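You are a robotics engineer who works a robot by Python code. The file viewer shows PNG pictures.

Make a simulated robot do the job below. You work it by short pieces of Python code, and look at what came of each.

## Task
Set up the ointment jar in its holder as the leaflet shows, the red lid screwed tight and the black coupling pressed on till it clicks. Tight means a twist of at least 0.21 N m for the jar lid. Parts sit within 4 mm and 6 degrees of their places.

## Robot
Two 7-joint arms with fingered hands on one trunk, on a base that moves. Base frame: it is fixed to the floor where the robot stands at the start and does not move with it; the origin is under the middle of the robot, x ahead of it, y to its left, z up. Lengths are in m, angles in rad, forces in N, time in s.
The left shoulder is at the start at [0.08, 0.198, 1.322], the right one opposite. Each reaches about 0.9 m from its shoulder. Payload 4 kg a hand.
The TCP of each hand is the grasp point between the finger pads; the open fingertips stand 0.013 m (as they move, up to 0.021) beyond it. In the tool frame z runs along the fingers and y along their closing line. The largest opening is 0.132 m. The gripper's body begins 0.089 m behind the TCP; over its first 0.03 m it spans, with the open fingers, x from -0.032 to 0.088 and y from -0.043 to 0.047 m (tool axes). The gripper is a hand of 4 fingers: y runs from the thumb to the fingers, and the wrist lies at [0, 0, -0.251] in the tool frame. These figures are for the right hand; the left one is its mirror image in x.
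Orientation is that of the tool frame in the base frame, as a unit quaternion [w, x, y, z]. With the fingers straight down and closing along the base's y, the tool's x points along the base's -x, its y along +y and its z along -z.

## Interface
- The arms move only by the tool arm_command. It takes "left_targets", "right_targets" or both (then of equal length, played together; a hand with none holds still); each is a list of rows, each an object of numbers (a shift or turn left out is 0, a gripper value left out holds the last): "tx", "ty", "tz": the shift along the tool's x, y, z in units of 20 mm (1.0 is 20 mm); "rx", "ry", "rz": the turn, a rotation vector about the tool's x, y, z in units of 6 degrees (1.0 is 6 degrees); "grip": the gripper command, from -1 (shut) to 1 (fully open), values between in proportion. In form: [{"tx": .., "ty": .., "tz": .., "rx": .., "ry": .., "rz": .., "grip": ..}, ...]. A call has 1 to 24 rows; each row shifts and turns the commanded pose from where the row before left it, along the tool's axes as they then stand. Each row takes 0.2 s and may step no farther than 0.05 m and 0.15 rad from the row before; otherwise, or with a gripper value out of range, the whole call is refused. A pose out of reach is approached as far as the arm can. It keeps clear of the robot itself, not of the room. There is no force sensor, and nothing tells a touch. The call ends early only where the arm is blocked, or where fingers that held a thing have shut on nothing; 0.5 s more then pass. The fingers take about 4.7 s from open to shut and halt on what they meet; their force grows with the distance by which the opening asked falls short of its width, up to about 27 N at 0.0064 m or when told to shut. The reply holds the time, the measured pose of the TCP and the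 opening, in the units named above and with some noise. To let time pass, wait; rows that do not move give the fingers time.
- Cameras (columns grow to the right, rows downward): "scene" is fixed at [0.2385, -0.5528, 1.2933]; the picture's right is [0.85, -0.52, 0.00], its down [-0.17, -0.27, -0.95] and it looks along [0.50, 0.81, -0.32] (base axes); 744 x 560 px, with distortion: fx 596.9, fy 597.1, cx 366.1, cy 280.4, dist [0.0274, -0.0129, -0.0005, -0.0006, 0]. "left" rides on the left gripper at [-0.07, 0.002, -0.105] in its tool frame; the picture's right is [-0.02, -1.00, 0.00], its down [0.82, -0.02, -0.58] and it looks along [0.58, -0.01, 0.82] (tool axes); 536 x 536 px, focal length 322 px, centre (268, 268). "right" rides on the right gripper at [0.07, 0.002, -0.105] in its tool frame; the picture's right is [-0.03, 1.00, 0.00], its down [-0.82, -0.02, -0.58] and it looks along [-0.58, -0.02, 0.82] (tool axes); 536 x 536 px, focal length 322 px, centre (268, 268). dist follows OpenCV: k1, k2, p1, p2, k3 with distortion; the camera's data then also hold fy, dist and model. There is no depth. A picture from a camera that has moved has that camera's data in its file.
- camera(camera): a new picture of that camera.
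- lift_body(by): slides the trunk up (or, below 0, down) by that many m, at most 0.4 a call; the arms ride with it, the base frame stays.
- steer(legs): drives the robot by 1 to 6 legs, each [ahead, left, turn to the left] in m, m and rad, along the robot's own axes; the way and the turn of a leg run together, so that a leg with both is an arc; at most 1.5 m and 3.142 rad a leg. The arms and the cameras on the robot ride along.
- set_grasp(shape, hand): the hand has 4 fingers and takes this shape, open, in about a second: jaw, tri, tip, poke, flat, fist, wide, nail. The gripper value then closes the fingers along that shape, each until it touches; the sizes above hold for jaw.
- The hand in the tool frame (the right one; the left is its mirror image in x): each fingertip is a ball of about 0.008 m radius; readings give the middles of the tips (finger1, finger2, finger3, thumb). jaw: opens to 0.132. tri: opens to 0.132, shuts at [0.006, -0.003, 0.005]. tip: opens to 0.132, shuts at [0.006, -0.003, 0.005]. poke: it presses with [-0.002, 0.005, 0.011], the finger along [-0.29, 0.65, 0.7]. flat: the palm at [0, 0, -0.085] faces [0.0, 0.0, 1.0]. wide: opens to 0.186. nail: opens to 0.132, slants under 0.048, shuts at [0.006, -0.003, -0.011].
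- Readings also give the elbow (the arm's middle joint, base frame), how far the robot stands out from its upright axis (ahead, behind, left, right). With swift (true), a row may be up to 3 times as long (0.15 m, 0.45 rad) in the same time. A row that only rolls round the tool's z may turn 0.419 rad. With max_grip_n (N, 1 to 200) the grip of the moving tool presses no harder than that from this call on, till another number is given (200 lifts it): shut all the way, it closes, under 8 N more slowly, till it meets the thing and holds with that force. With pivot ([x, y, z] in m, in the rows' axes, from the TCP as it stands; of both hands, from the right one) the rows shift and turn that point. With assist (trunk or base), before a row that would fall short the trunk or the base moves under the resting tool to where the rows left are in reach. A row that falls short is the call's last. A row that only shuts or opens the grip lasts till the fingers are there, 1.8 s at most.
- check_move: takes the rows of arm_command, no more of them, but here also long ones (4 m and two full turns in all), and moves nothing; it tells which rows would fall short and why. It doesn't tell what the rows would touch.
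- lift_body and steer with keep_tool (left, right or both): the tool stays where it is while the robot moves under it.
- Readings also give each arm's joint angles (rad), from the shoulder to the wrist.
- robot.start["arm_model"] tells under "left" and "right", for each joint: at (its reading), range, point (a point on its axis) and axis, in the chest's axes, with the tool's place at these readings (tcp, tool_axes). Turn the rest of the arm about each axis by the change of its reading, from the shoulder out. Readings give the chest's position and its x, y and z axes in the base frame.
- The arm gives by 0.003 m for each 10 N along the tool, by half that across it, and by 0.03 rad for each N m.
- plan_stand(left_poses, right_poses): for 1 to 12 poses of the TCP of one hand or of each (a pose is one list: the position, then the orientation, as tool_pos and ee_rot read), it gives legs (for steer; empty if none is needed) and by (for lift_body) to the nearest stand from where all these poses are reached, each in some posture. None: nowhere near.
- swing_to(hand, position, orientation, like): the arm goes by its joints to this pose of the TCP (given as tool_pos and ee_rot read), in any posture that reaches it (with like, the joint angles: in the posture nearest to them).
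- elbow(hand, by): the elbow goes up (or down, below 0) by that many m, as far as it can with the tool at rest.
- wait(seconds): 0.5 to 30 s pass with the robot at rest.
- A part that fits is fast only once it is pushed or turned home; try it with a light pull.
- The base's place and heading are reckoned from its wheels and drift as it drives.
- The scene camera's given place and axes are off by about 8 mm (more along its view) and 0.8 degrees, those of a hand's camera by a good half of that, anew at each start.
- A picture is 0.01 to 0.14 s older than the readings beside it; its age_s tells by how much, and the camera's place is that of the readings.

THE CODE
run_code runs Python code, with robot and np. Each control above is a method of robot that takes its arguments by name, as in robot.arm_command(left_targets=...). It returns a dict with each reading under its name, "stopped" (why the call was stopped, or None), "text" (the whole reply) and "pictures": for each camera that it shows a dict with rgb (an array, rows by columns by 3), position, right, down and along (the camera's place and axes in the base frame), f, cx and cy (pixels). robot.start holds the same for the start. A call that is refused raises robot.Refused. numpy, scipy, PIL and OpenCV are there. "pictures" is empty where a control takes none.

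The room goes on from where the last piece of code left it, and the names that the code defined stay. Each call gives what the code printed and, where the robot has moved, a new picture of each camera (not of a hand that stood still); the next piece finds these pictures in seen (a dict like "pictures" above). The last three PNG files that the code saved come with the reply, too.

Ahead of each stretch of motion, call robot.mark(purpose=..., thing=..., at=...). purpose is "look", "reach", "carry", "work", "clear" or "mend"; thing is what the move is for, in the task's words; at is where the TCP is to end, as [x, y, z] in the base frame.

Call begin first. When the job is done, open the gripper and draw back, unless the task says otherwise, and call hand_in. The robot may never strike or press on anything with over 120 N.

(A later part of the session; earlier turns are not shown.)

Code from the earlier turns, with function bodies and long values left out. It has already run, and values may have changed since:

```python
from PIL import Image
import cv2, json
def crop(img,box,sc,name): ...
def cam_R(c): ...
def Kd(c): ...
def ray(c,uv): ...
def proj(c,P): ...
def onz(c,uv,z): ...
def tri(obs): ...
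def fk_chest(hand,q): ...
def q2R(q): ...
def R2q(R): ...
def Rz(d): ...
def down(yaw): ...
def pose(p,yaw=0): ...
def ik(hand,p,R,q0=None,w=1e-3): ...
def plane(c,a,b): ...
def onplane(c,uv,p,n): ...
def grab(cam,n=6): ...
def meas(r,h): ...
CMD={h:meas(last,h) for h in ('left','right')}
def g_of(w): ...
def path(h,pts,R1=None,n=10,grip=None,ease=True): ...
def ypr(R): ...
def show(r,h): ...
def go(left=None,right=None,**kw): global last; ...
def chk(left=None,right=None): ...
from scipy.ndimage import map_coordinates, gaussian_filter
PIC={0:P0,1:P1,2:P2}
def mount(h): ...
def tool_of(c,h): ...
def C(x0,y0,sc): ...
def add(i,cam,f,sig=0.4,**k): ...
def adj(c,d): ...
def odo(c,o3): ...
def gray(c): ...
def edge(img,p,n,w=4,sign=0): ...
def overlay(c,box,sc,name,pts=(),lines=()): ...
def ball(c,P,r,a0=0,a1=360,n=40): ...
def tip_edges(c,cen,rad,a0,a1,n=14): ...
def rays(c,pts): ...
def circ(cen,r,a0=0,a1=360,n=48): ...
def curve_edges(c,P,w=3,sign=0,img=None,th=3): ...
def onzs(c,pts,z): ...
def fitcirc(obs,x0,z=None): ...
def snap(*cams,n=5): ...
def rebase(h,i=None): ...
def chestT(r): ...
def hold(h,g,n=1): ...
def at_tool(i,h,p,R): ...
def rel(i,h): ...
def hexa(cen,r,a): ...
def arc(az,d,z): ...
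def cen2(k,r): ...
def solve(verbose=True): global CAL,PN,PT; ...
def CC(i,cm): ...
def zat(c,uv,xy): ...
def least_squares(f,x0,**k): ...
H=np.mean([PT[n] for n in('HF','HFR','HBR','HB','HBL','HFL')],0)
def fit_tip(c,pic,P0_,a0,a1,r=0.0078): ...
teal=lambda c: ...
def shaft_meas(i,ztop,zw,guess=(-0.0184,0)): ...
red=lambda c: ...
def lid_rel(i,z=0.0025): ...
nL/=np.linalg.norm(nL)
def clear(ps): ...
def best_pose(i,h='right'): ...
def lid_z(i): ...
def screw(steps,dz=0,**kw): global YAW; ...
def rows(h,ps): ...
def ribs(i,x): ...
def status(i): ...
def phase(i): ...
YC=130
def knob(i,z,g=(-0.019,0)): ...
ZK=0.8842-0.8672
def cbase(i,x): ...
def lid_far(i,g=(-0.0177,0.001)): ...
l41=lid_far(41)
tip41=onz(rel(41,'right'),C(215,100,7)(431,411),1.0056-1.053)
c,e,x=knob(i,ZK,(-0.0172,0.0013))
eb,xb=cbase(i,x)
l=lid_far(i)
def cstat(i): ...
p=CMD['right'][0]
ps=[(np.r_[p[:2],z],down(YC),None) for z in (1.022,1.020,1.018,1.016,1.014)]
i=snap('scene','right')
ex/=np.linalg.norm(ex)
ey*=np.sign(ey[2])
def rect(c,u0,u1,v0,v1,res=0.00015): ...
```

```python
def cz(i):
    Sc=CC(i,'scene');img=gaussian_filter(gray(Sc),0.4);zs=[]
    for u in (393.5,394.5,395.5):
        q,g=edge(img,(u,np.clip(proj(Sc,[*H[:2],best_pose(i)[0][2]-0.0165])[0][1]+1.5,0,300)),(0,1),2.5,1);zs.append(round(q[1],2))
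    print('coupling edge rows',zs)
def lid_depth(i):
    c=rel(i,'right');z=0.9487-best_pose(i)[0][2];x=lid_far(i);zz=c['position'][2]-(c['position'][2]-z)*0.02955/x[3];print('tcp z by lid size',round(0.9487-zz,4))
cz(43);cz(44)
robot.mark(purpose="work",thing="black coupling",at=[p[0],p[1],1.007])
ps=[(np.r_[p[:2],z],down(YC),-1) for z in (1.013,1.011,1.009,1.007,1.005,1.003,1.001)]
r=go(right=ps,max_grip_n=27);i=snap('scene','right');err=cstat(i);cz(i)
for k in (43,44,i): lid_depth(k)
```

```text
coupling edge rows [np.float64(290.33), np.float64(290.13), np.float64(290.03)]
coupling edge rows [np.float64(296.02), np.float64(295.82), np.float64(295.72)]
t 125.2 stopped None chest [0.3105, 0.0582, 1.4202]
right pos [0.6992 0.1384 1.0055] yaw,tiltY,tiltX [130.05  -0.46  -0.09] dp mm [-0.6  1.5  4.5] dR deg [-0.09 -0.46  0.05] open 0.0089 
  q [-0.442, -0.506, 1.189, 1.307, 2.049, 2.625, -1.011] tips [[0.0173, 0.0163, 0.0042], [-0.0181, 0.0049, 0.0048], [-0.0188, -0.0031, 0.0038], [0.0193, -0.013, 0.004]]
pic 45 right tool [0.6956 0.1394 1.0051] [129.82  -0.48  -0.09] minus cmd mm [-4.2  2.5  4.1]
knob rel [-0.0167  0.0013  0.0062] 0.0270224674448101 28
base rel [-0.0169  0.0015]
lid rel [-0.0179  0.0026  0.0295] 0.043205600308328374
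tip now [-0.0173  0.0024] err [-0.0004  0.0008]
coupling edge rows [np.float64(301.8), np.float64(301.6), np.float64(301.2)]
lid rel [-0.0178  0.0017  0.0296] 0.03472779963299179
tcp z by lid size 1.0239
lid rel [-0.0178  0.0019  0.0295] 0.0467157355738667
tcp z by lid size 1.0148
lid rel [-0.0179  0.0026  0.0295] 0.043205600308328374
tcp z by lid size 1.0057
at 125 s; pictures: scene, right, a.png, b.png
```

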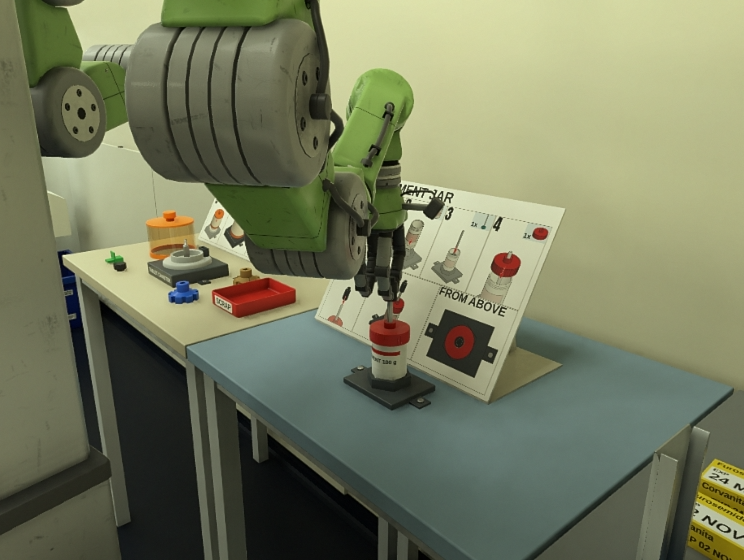

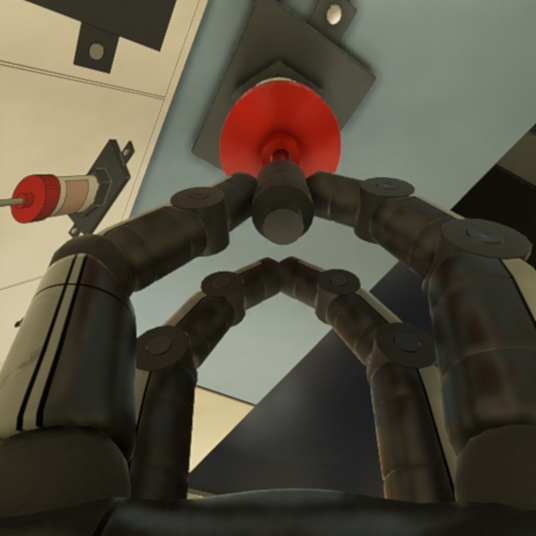

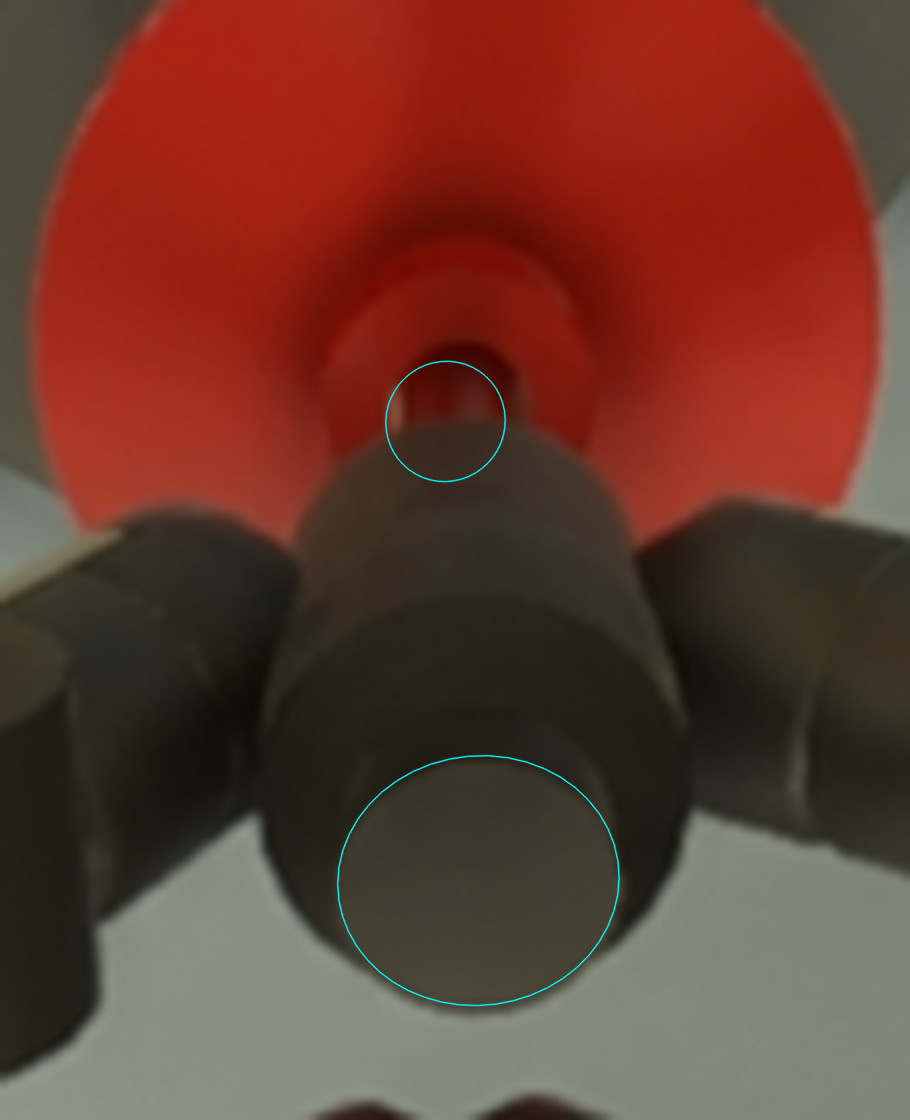

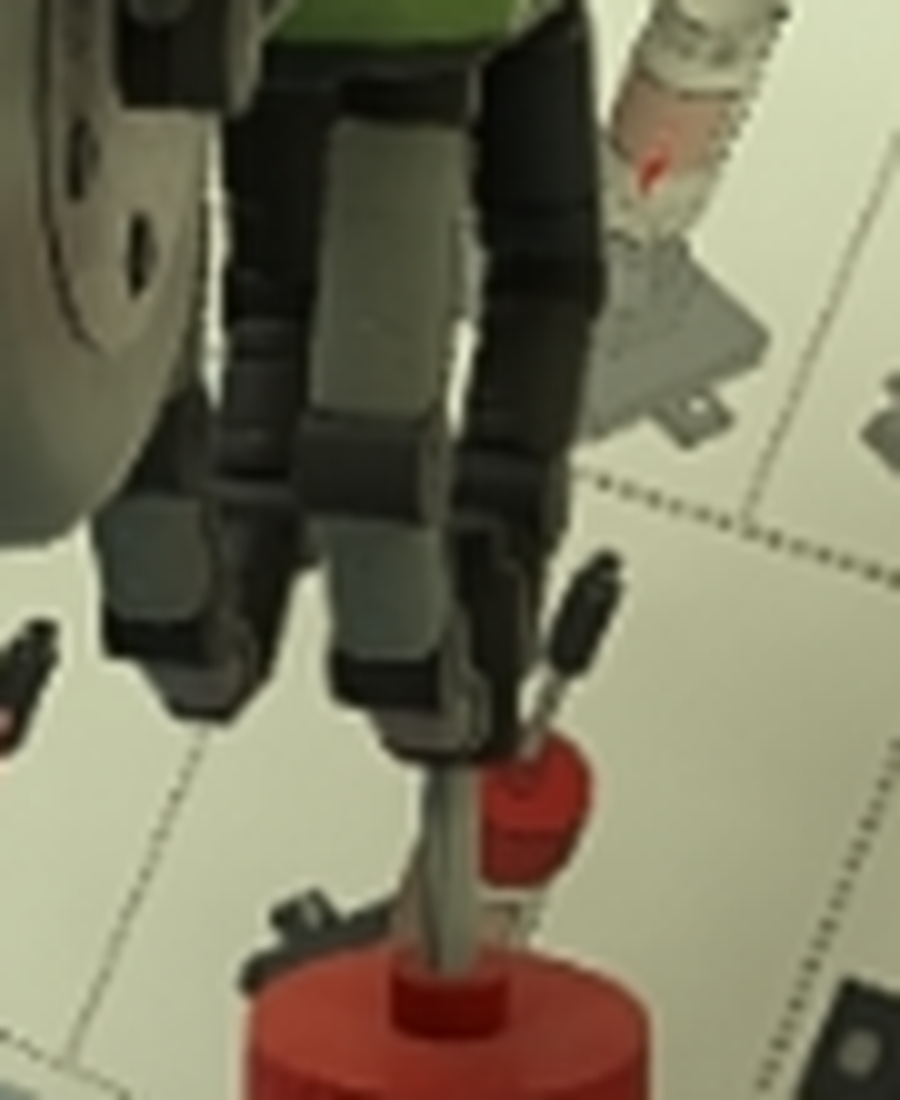

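```python
ps=[(np.r_[p[:2],z],down(YC),-1) for z in (0.9995,0.998,0.9965)]
r=go(right=ps);i=snap('scene','right');err=cstat(i);cz(i);lid_depth(i)
```

```text
t 126.0 stopped None chest [0.3078, 0.0576, 1.4203]
right pos [0.6978 0.1392 1.0034] yaw,tiltY,tiltX [129.84  -0.66   0.07] dp mm [-2.   2.3  6.9] dR deg [ 0.07 -0.66 -0.16] open 0.0092 
  q [-0.443, -0.501, 1.176, 1.312, 2.054, 2.616, -1.002] tips [[0.0173, 0.0163, 0.0042], [-0.0181, 0.0049, 0.0048], [-0.0188, -0.0031, 0.0038], [0.0184, -0.0114, 0.0046]]
pic 46 right tool [0.6984 0.1395 1.0036] [129.78  -0.65  -0.08] minus cmd mm [-1.4  2.6  7.1]
knob rel [-0.0163  0.0015  0.0063] 0.0528783326488114 28
base rel [-0.0167  0.0018]
lid rel [-0.0183  0.0027  0.0294] 0.03042725231041689
tip now [-0.0176  0.0025] err [-0.001   0.0006]
coupling edge rows [np.float64(301.9), np.float64(301.7), np.float64(301.5)]
lid rel [-0.0183  0.0027  0.0294] 0.03042725231041689
tcp z by lid size 1.0045
at 126 s; pictures: scene, a.png, b.png
```

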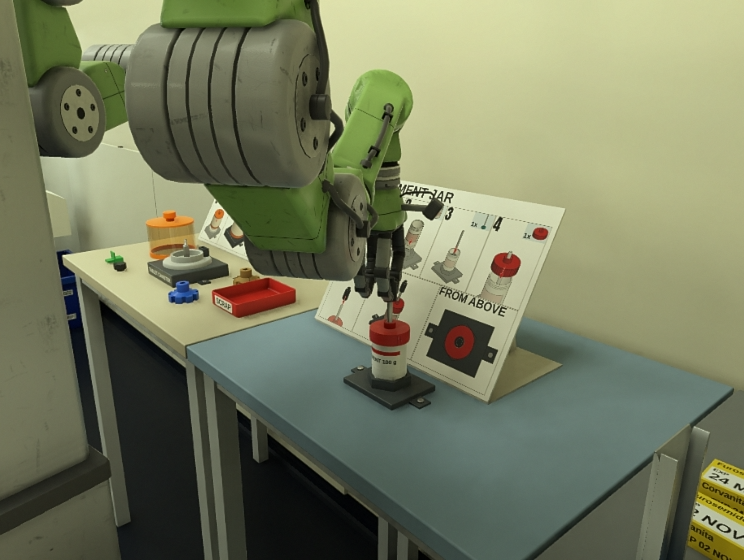

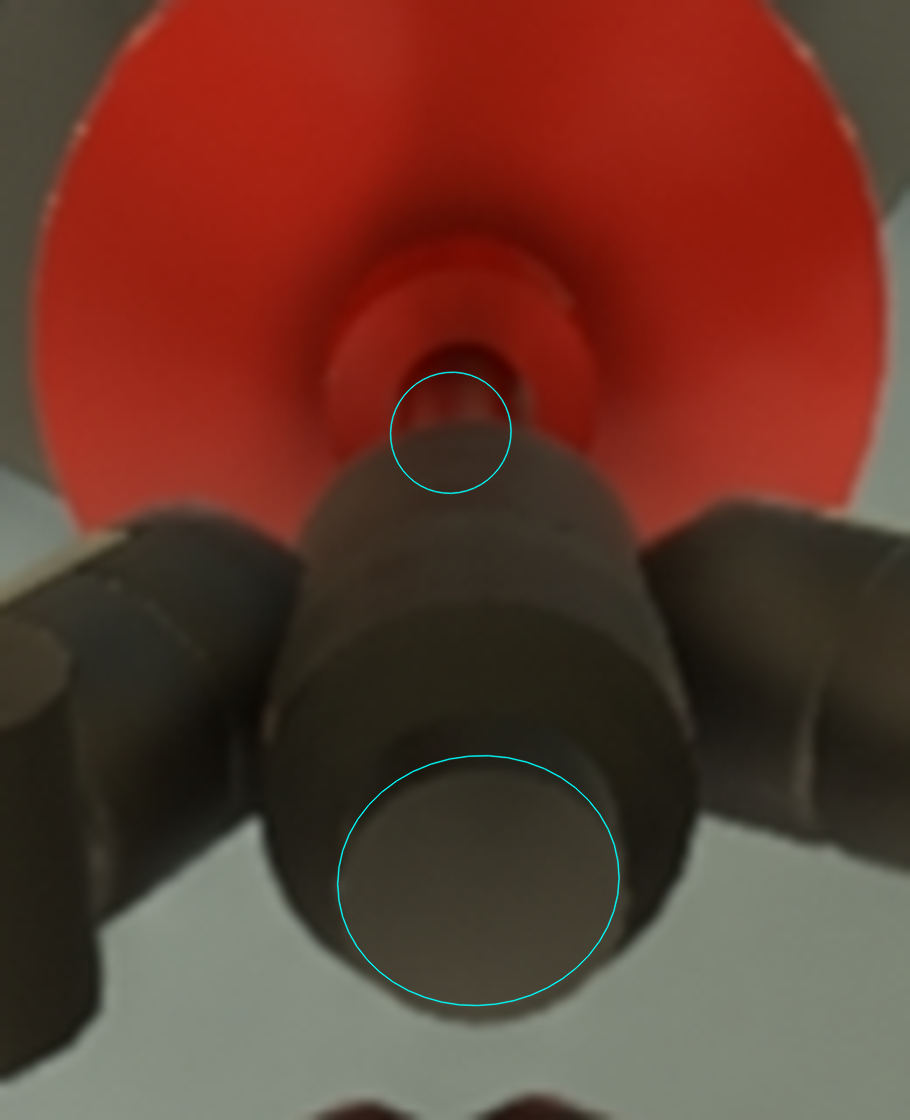

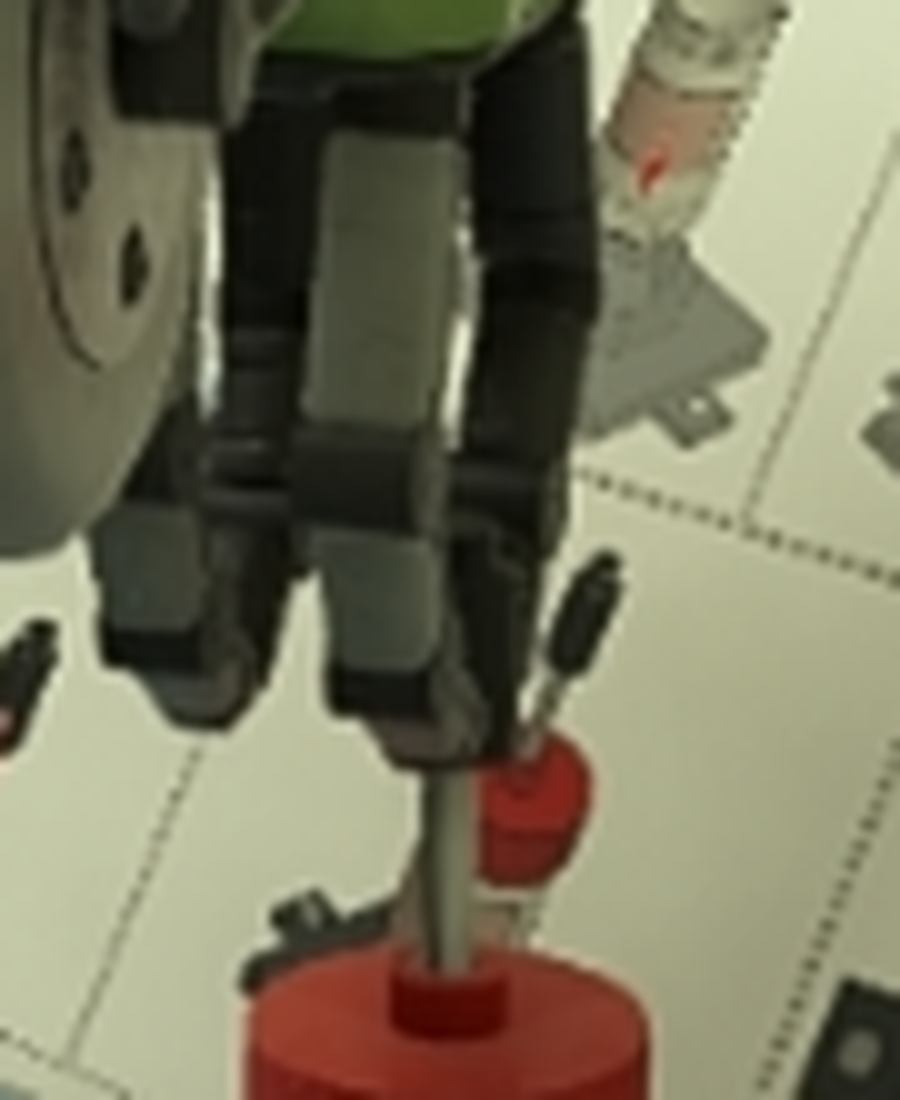

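```python
robot.mark(purpose="work",thing="black coupling",at=[p[0],p[1],1.025])
ps=path('right',[np.r_[p[:2],1.025]],down(YC),n=7)
r=go(right=ps);i=snap('scene','right');err=cstat(i);cz(i);lid_depth(i);lid_z(i)
crop(PIC[i]['scene']['rgb'],(335,250,445,400),7,'c.png')
```

```text
t 127.8 stopped None chest [0.3101, 0.0582, 1.4208]
right pos [0.6983 0.1362 1.0243] yaw,tiltY,tiltX [129.95  -0.15   0.06] dp mm [-1.5 -0.7 -0.7] dR deg [ 0.06 -0.15 -0.05] open 0.0091 
  q [-0.44, -0.548, 1.3, 1.264, 1.991, 2.7, -1.075] tips [[0.0173, 0.0163, 0.0042], [-0.0181, 0.0049, 0.0048], [-0.0188, -0.0031, 0.0038], [0.0191, -0.0132, 0.0043]]
pic 47 right tool [0.6965 0.1386 1.0262] [129.96  -0.1   -0.06] minus cmd mm [-3.3  1.7  1.2]
knob rel [-0.0167  0.0014  0.0062] 0.037914720203547844 28
base rel [-0.0175  0.0016]
lid rel [-0.0183  0.0011  0.0296] 0.03274329976159403
tip now [-0.0177  0.0008] err [-0.0002 -0.0007]
coupling edge rows [np.float64(289.24), np.float64(289.14), np.float64(288.84)]
lid rel [-0.0183  0.0011  0.0296] 0.03274329976159403
tcp z by lid size 1.0252
lid bottom z 0.9304 23
at 128 s; pictures: scene, right, a.png, b.png, c.png
```

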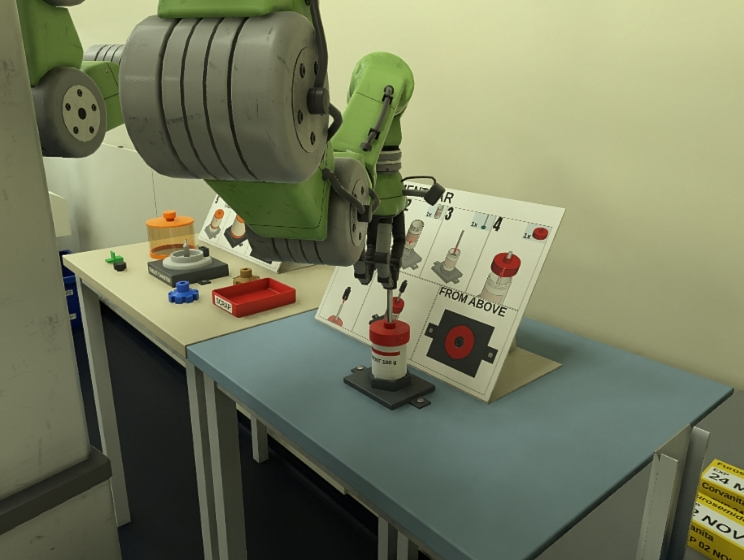

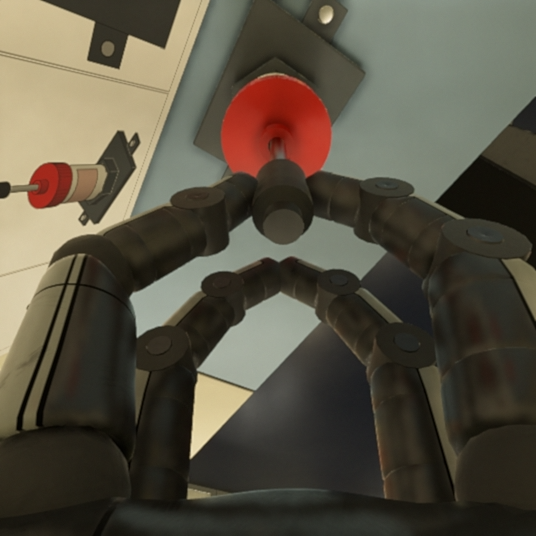

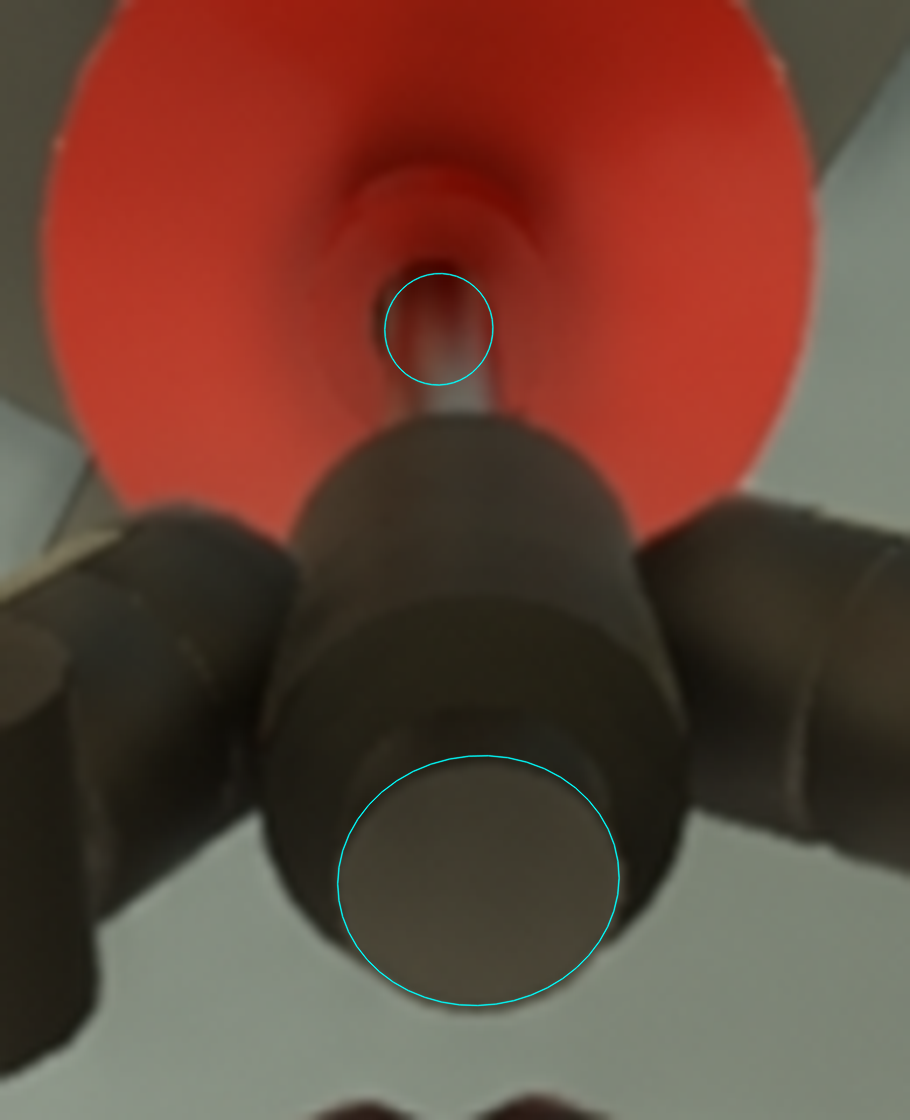

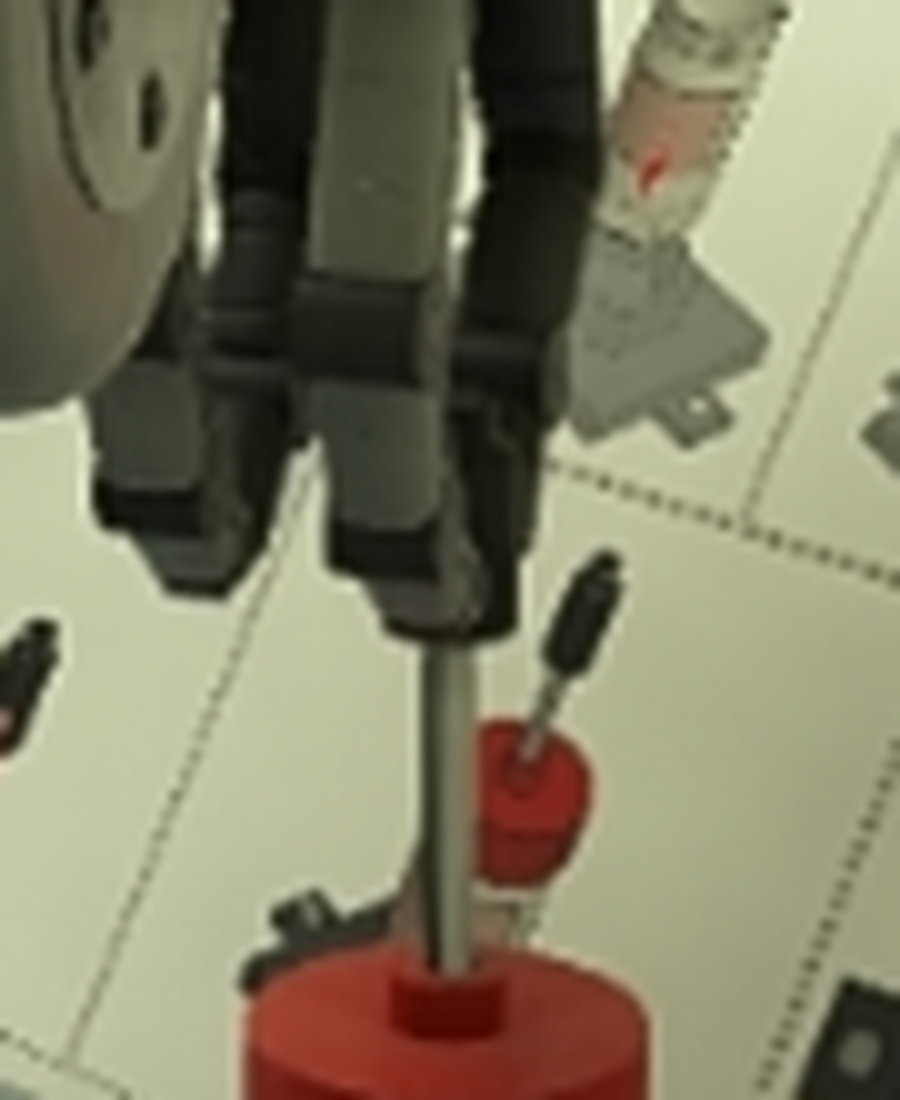

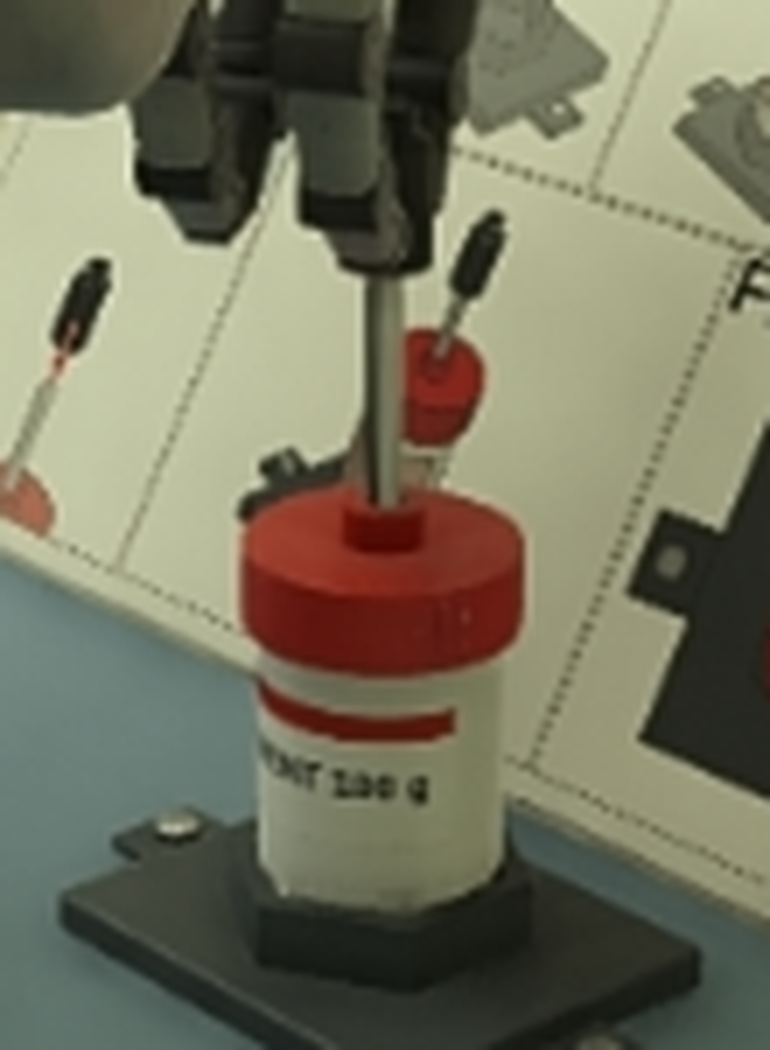

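```python
robot.mark(purpose="work",thing="black coupling",at=[p[0],p[1],1.005])
ps=path('right',[np.r_[p[:2],1.0035]],down(YC),n=6)
r=go(right=ps);i=snap('scene','right');cz(i)
T=np.array([0.645,0.245,1.085])
robot.mark(purpose="clear",thing="black coupling",at=T.tolist())
r=go(right=hold('right',g_of(0.06)))
assert r['right_opening']>0.05
q=CMD['right'][0]
ps=path('right',[q+[-0.002,0.004,0.03],q+[-0.015,0.035,0.06],T],down(YC),n=11,grip=g_of(0.11))
t=chk(right=ps);assert t.startswith('every')
r=go(right=ps);i=snap('scene','right');lid_z(i)
Sc=CC(i,'scene')
overlay(Sc,(335,260,445,420),7,'a.png',lines=[proj(Sc,circ([*H[:2],1.026],0.006)),proj(Sc,circ([*H[:2],0.992],0.0097))])
d=np.abs(gaussian_filter(gray(PIC[i]['scene']),1)/gray(PIC[i]['scene'])[430:500,480:600].mean()-gaussian_filter(gray(PIC[8]['scene']),1)/gray(PIC[8]['scene'])[430:500,480:600].mean())
Image.fromarray(np.clip(d*400,0,255).astype(np.uint8)).save('b.png')
```

```text
t 129.2 stopped None chest [0.3096, 0.0582, 1.421]
right pos [0.699  0.1375 1.0054] yaw,tiltY,tiltX [129.95  -0.3    0.11] dp mm [-0.8  0.6  1.9] dR deg [ 0.11 -0.3  -0.05] open 0.0092 
  q [-0.438, -0.513, 1.19, 1.314, 2.051, 2.628, -1.016] tips [[0.0173, 0.0163, 0.0042], [-0.0181, 0.0049, 0.0048], [-0.0188, -0.0031, 0.0038], [0.0191, -0.0132, 0.0043]]
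pic 48 right tool [0.6963 0.1387 1.0045] [129.94  -0.25   0.11] minus cmd mm [-3.5  1.9  1. ]
coupling edge rows [np.float64(302.0), np.float64(301.9), np.float64(301.8)]
t 130.7 stopped None chest [0.3102, 0.0583, 1.4208]
right pos [0.6987 0.1364 1.0038] yaw,tiltY,tiltX [129.95  -0.15   0.06] dp mm [-1.1 -0.5  0.3] dR deg [ 0.06 -0.15 -0.05] open 0.0601 
  q [-0.438, -0.511, 1.183, 1.316, 2.054, 2.625, -1.014] tips [[0.0172, 0.0396, 0.0055], [-0.018, 0.0367, 0.0061], [-0.0176, -0.0373, 0.005], [0.0195, -0.0398, 0.0048]]
every row is in reach
right fingertips at the last pose, as now bent (base frame): [[0.625, 0.207, 1.08], [0.604, 0.236, 1.079], [0.66, 0.283, 1.08], [0.686, 0.256, 1.08]]
t 133.4 stopped None chest [0.3105, 0.0582, 1.424]
right pos [0.6428 0.2458 1.0854] yaw,tiltY,tiltX [129.95  -0.26   0.01] dp mm [-2.2  0.8  0.4] dR deg [ 0.01 -0.26 -0.05] open 0.1091 
  q [-0.735, -0.346, 1.484, 0.911, 1.888, 2.812, -0.88] tips [[0.0176, 0.0621, 0.0054], [-0.0177, 0.063, 0.005], [-0.0174, -0.0634, 0.0053], [0.0183, -0.063, 0.0068]]
pic 49 right tool [0.6411 0.248  1.084 ] [129.82  -0.16  -0.21] minus cmd mm [-3.9  3.  -1. ]
lid bottom z 0.9306 23
at 133 s; pictures: scene, right, a.png, b.png
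```

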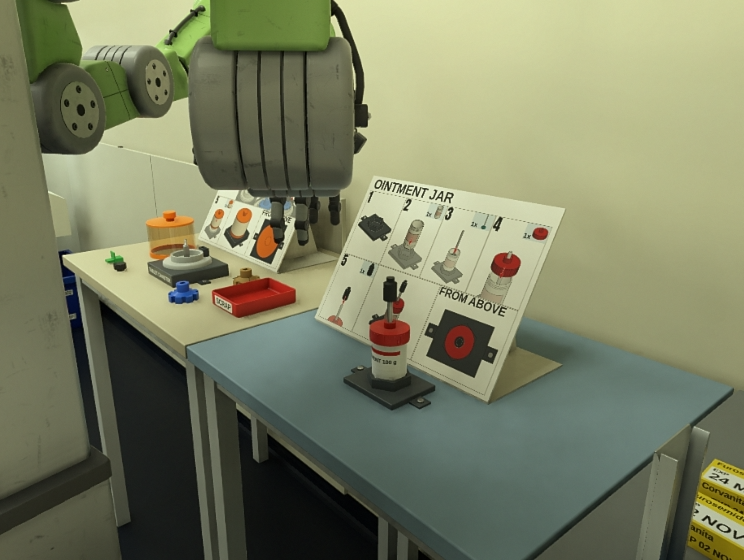

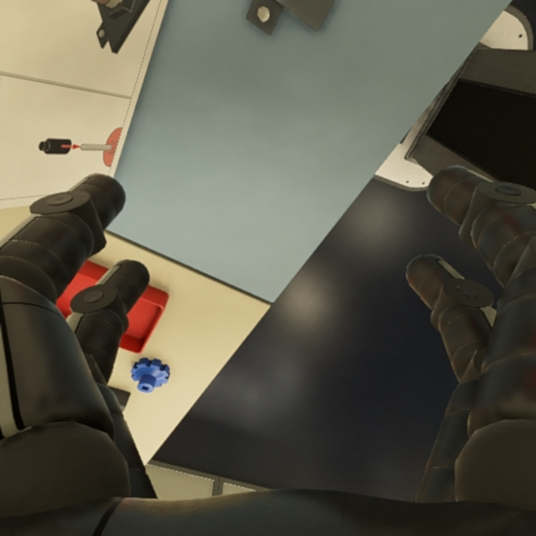

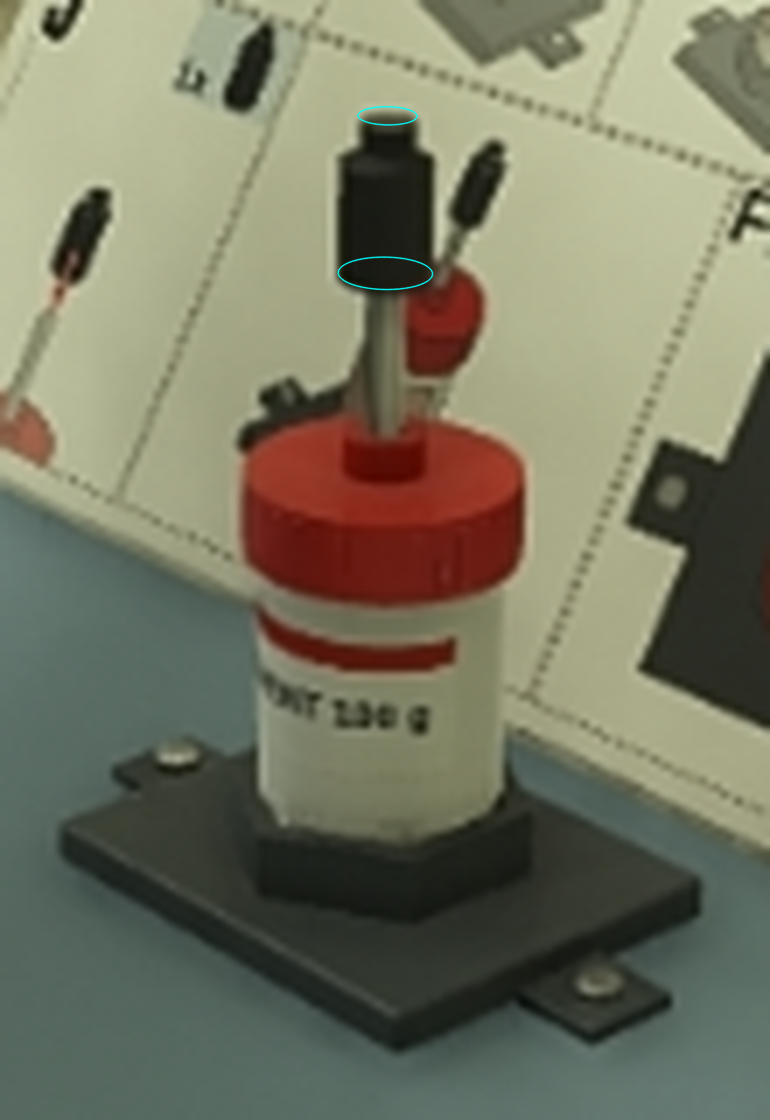

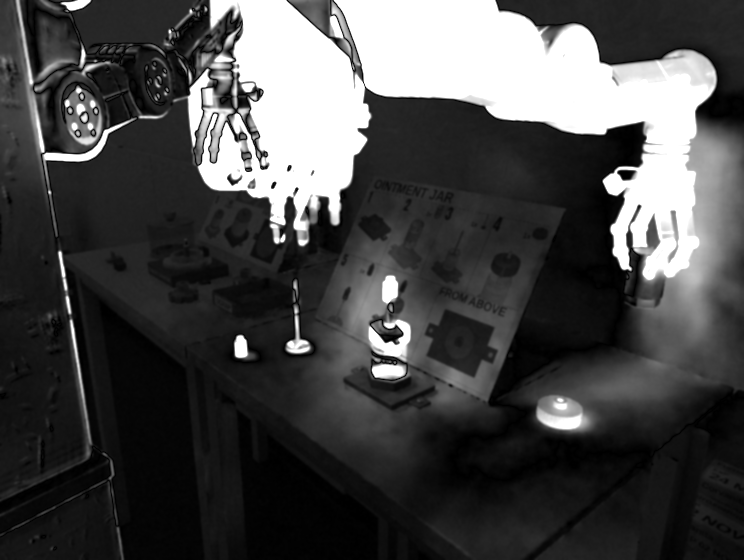

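Request:
hand_in()

```text
Handed in.
```

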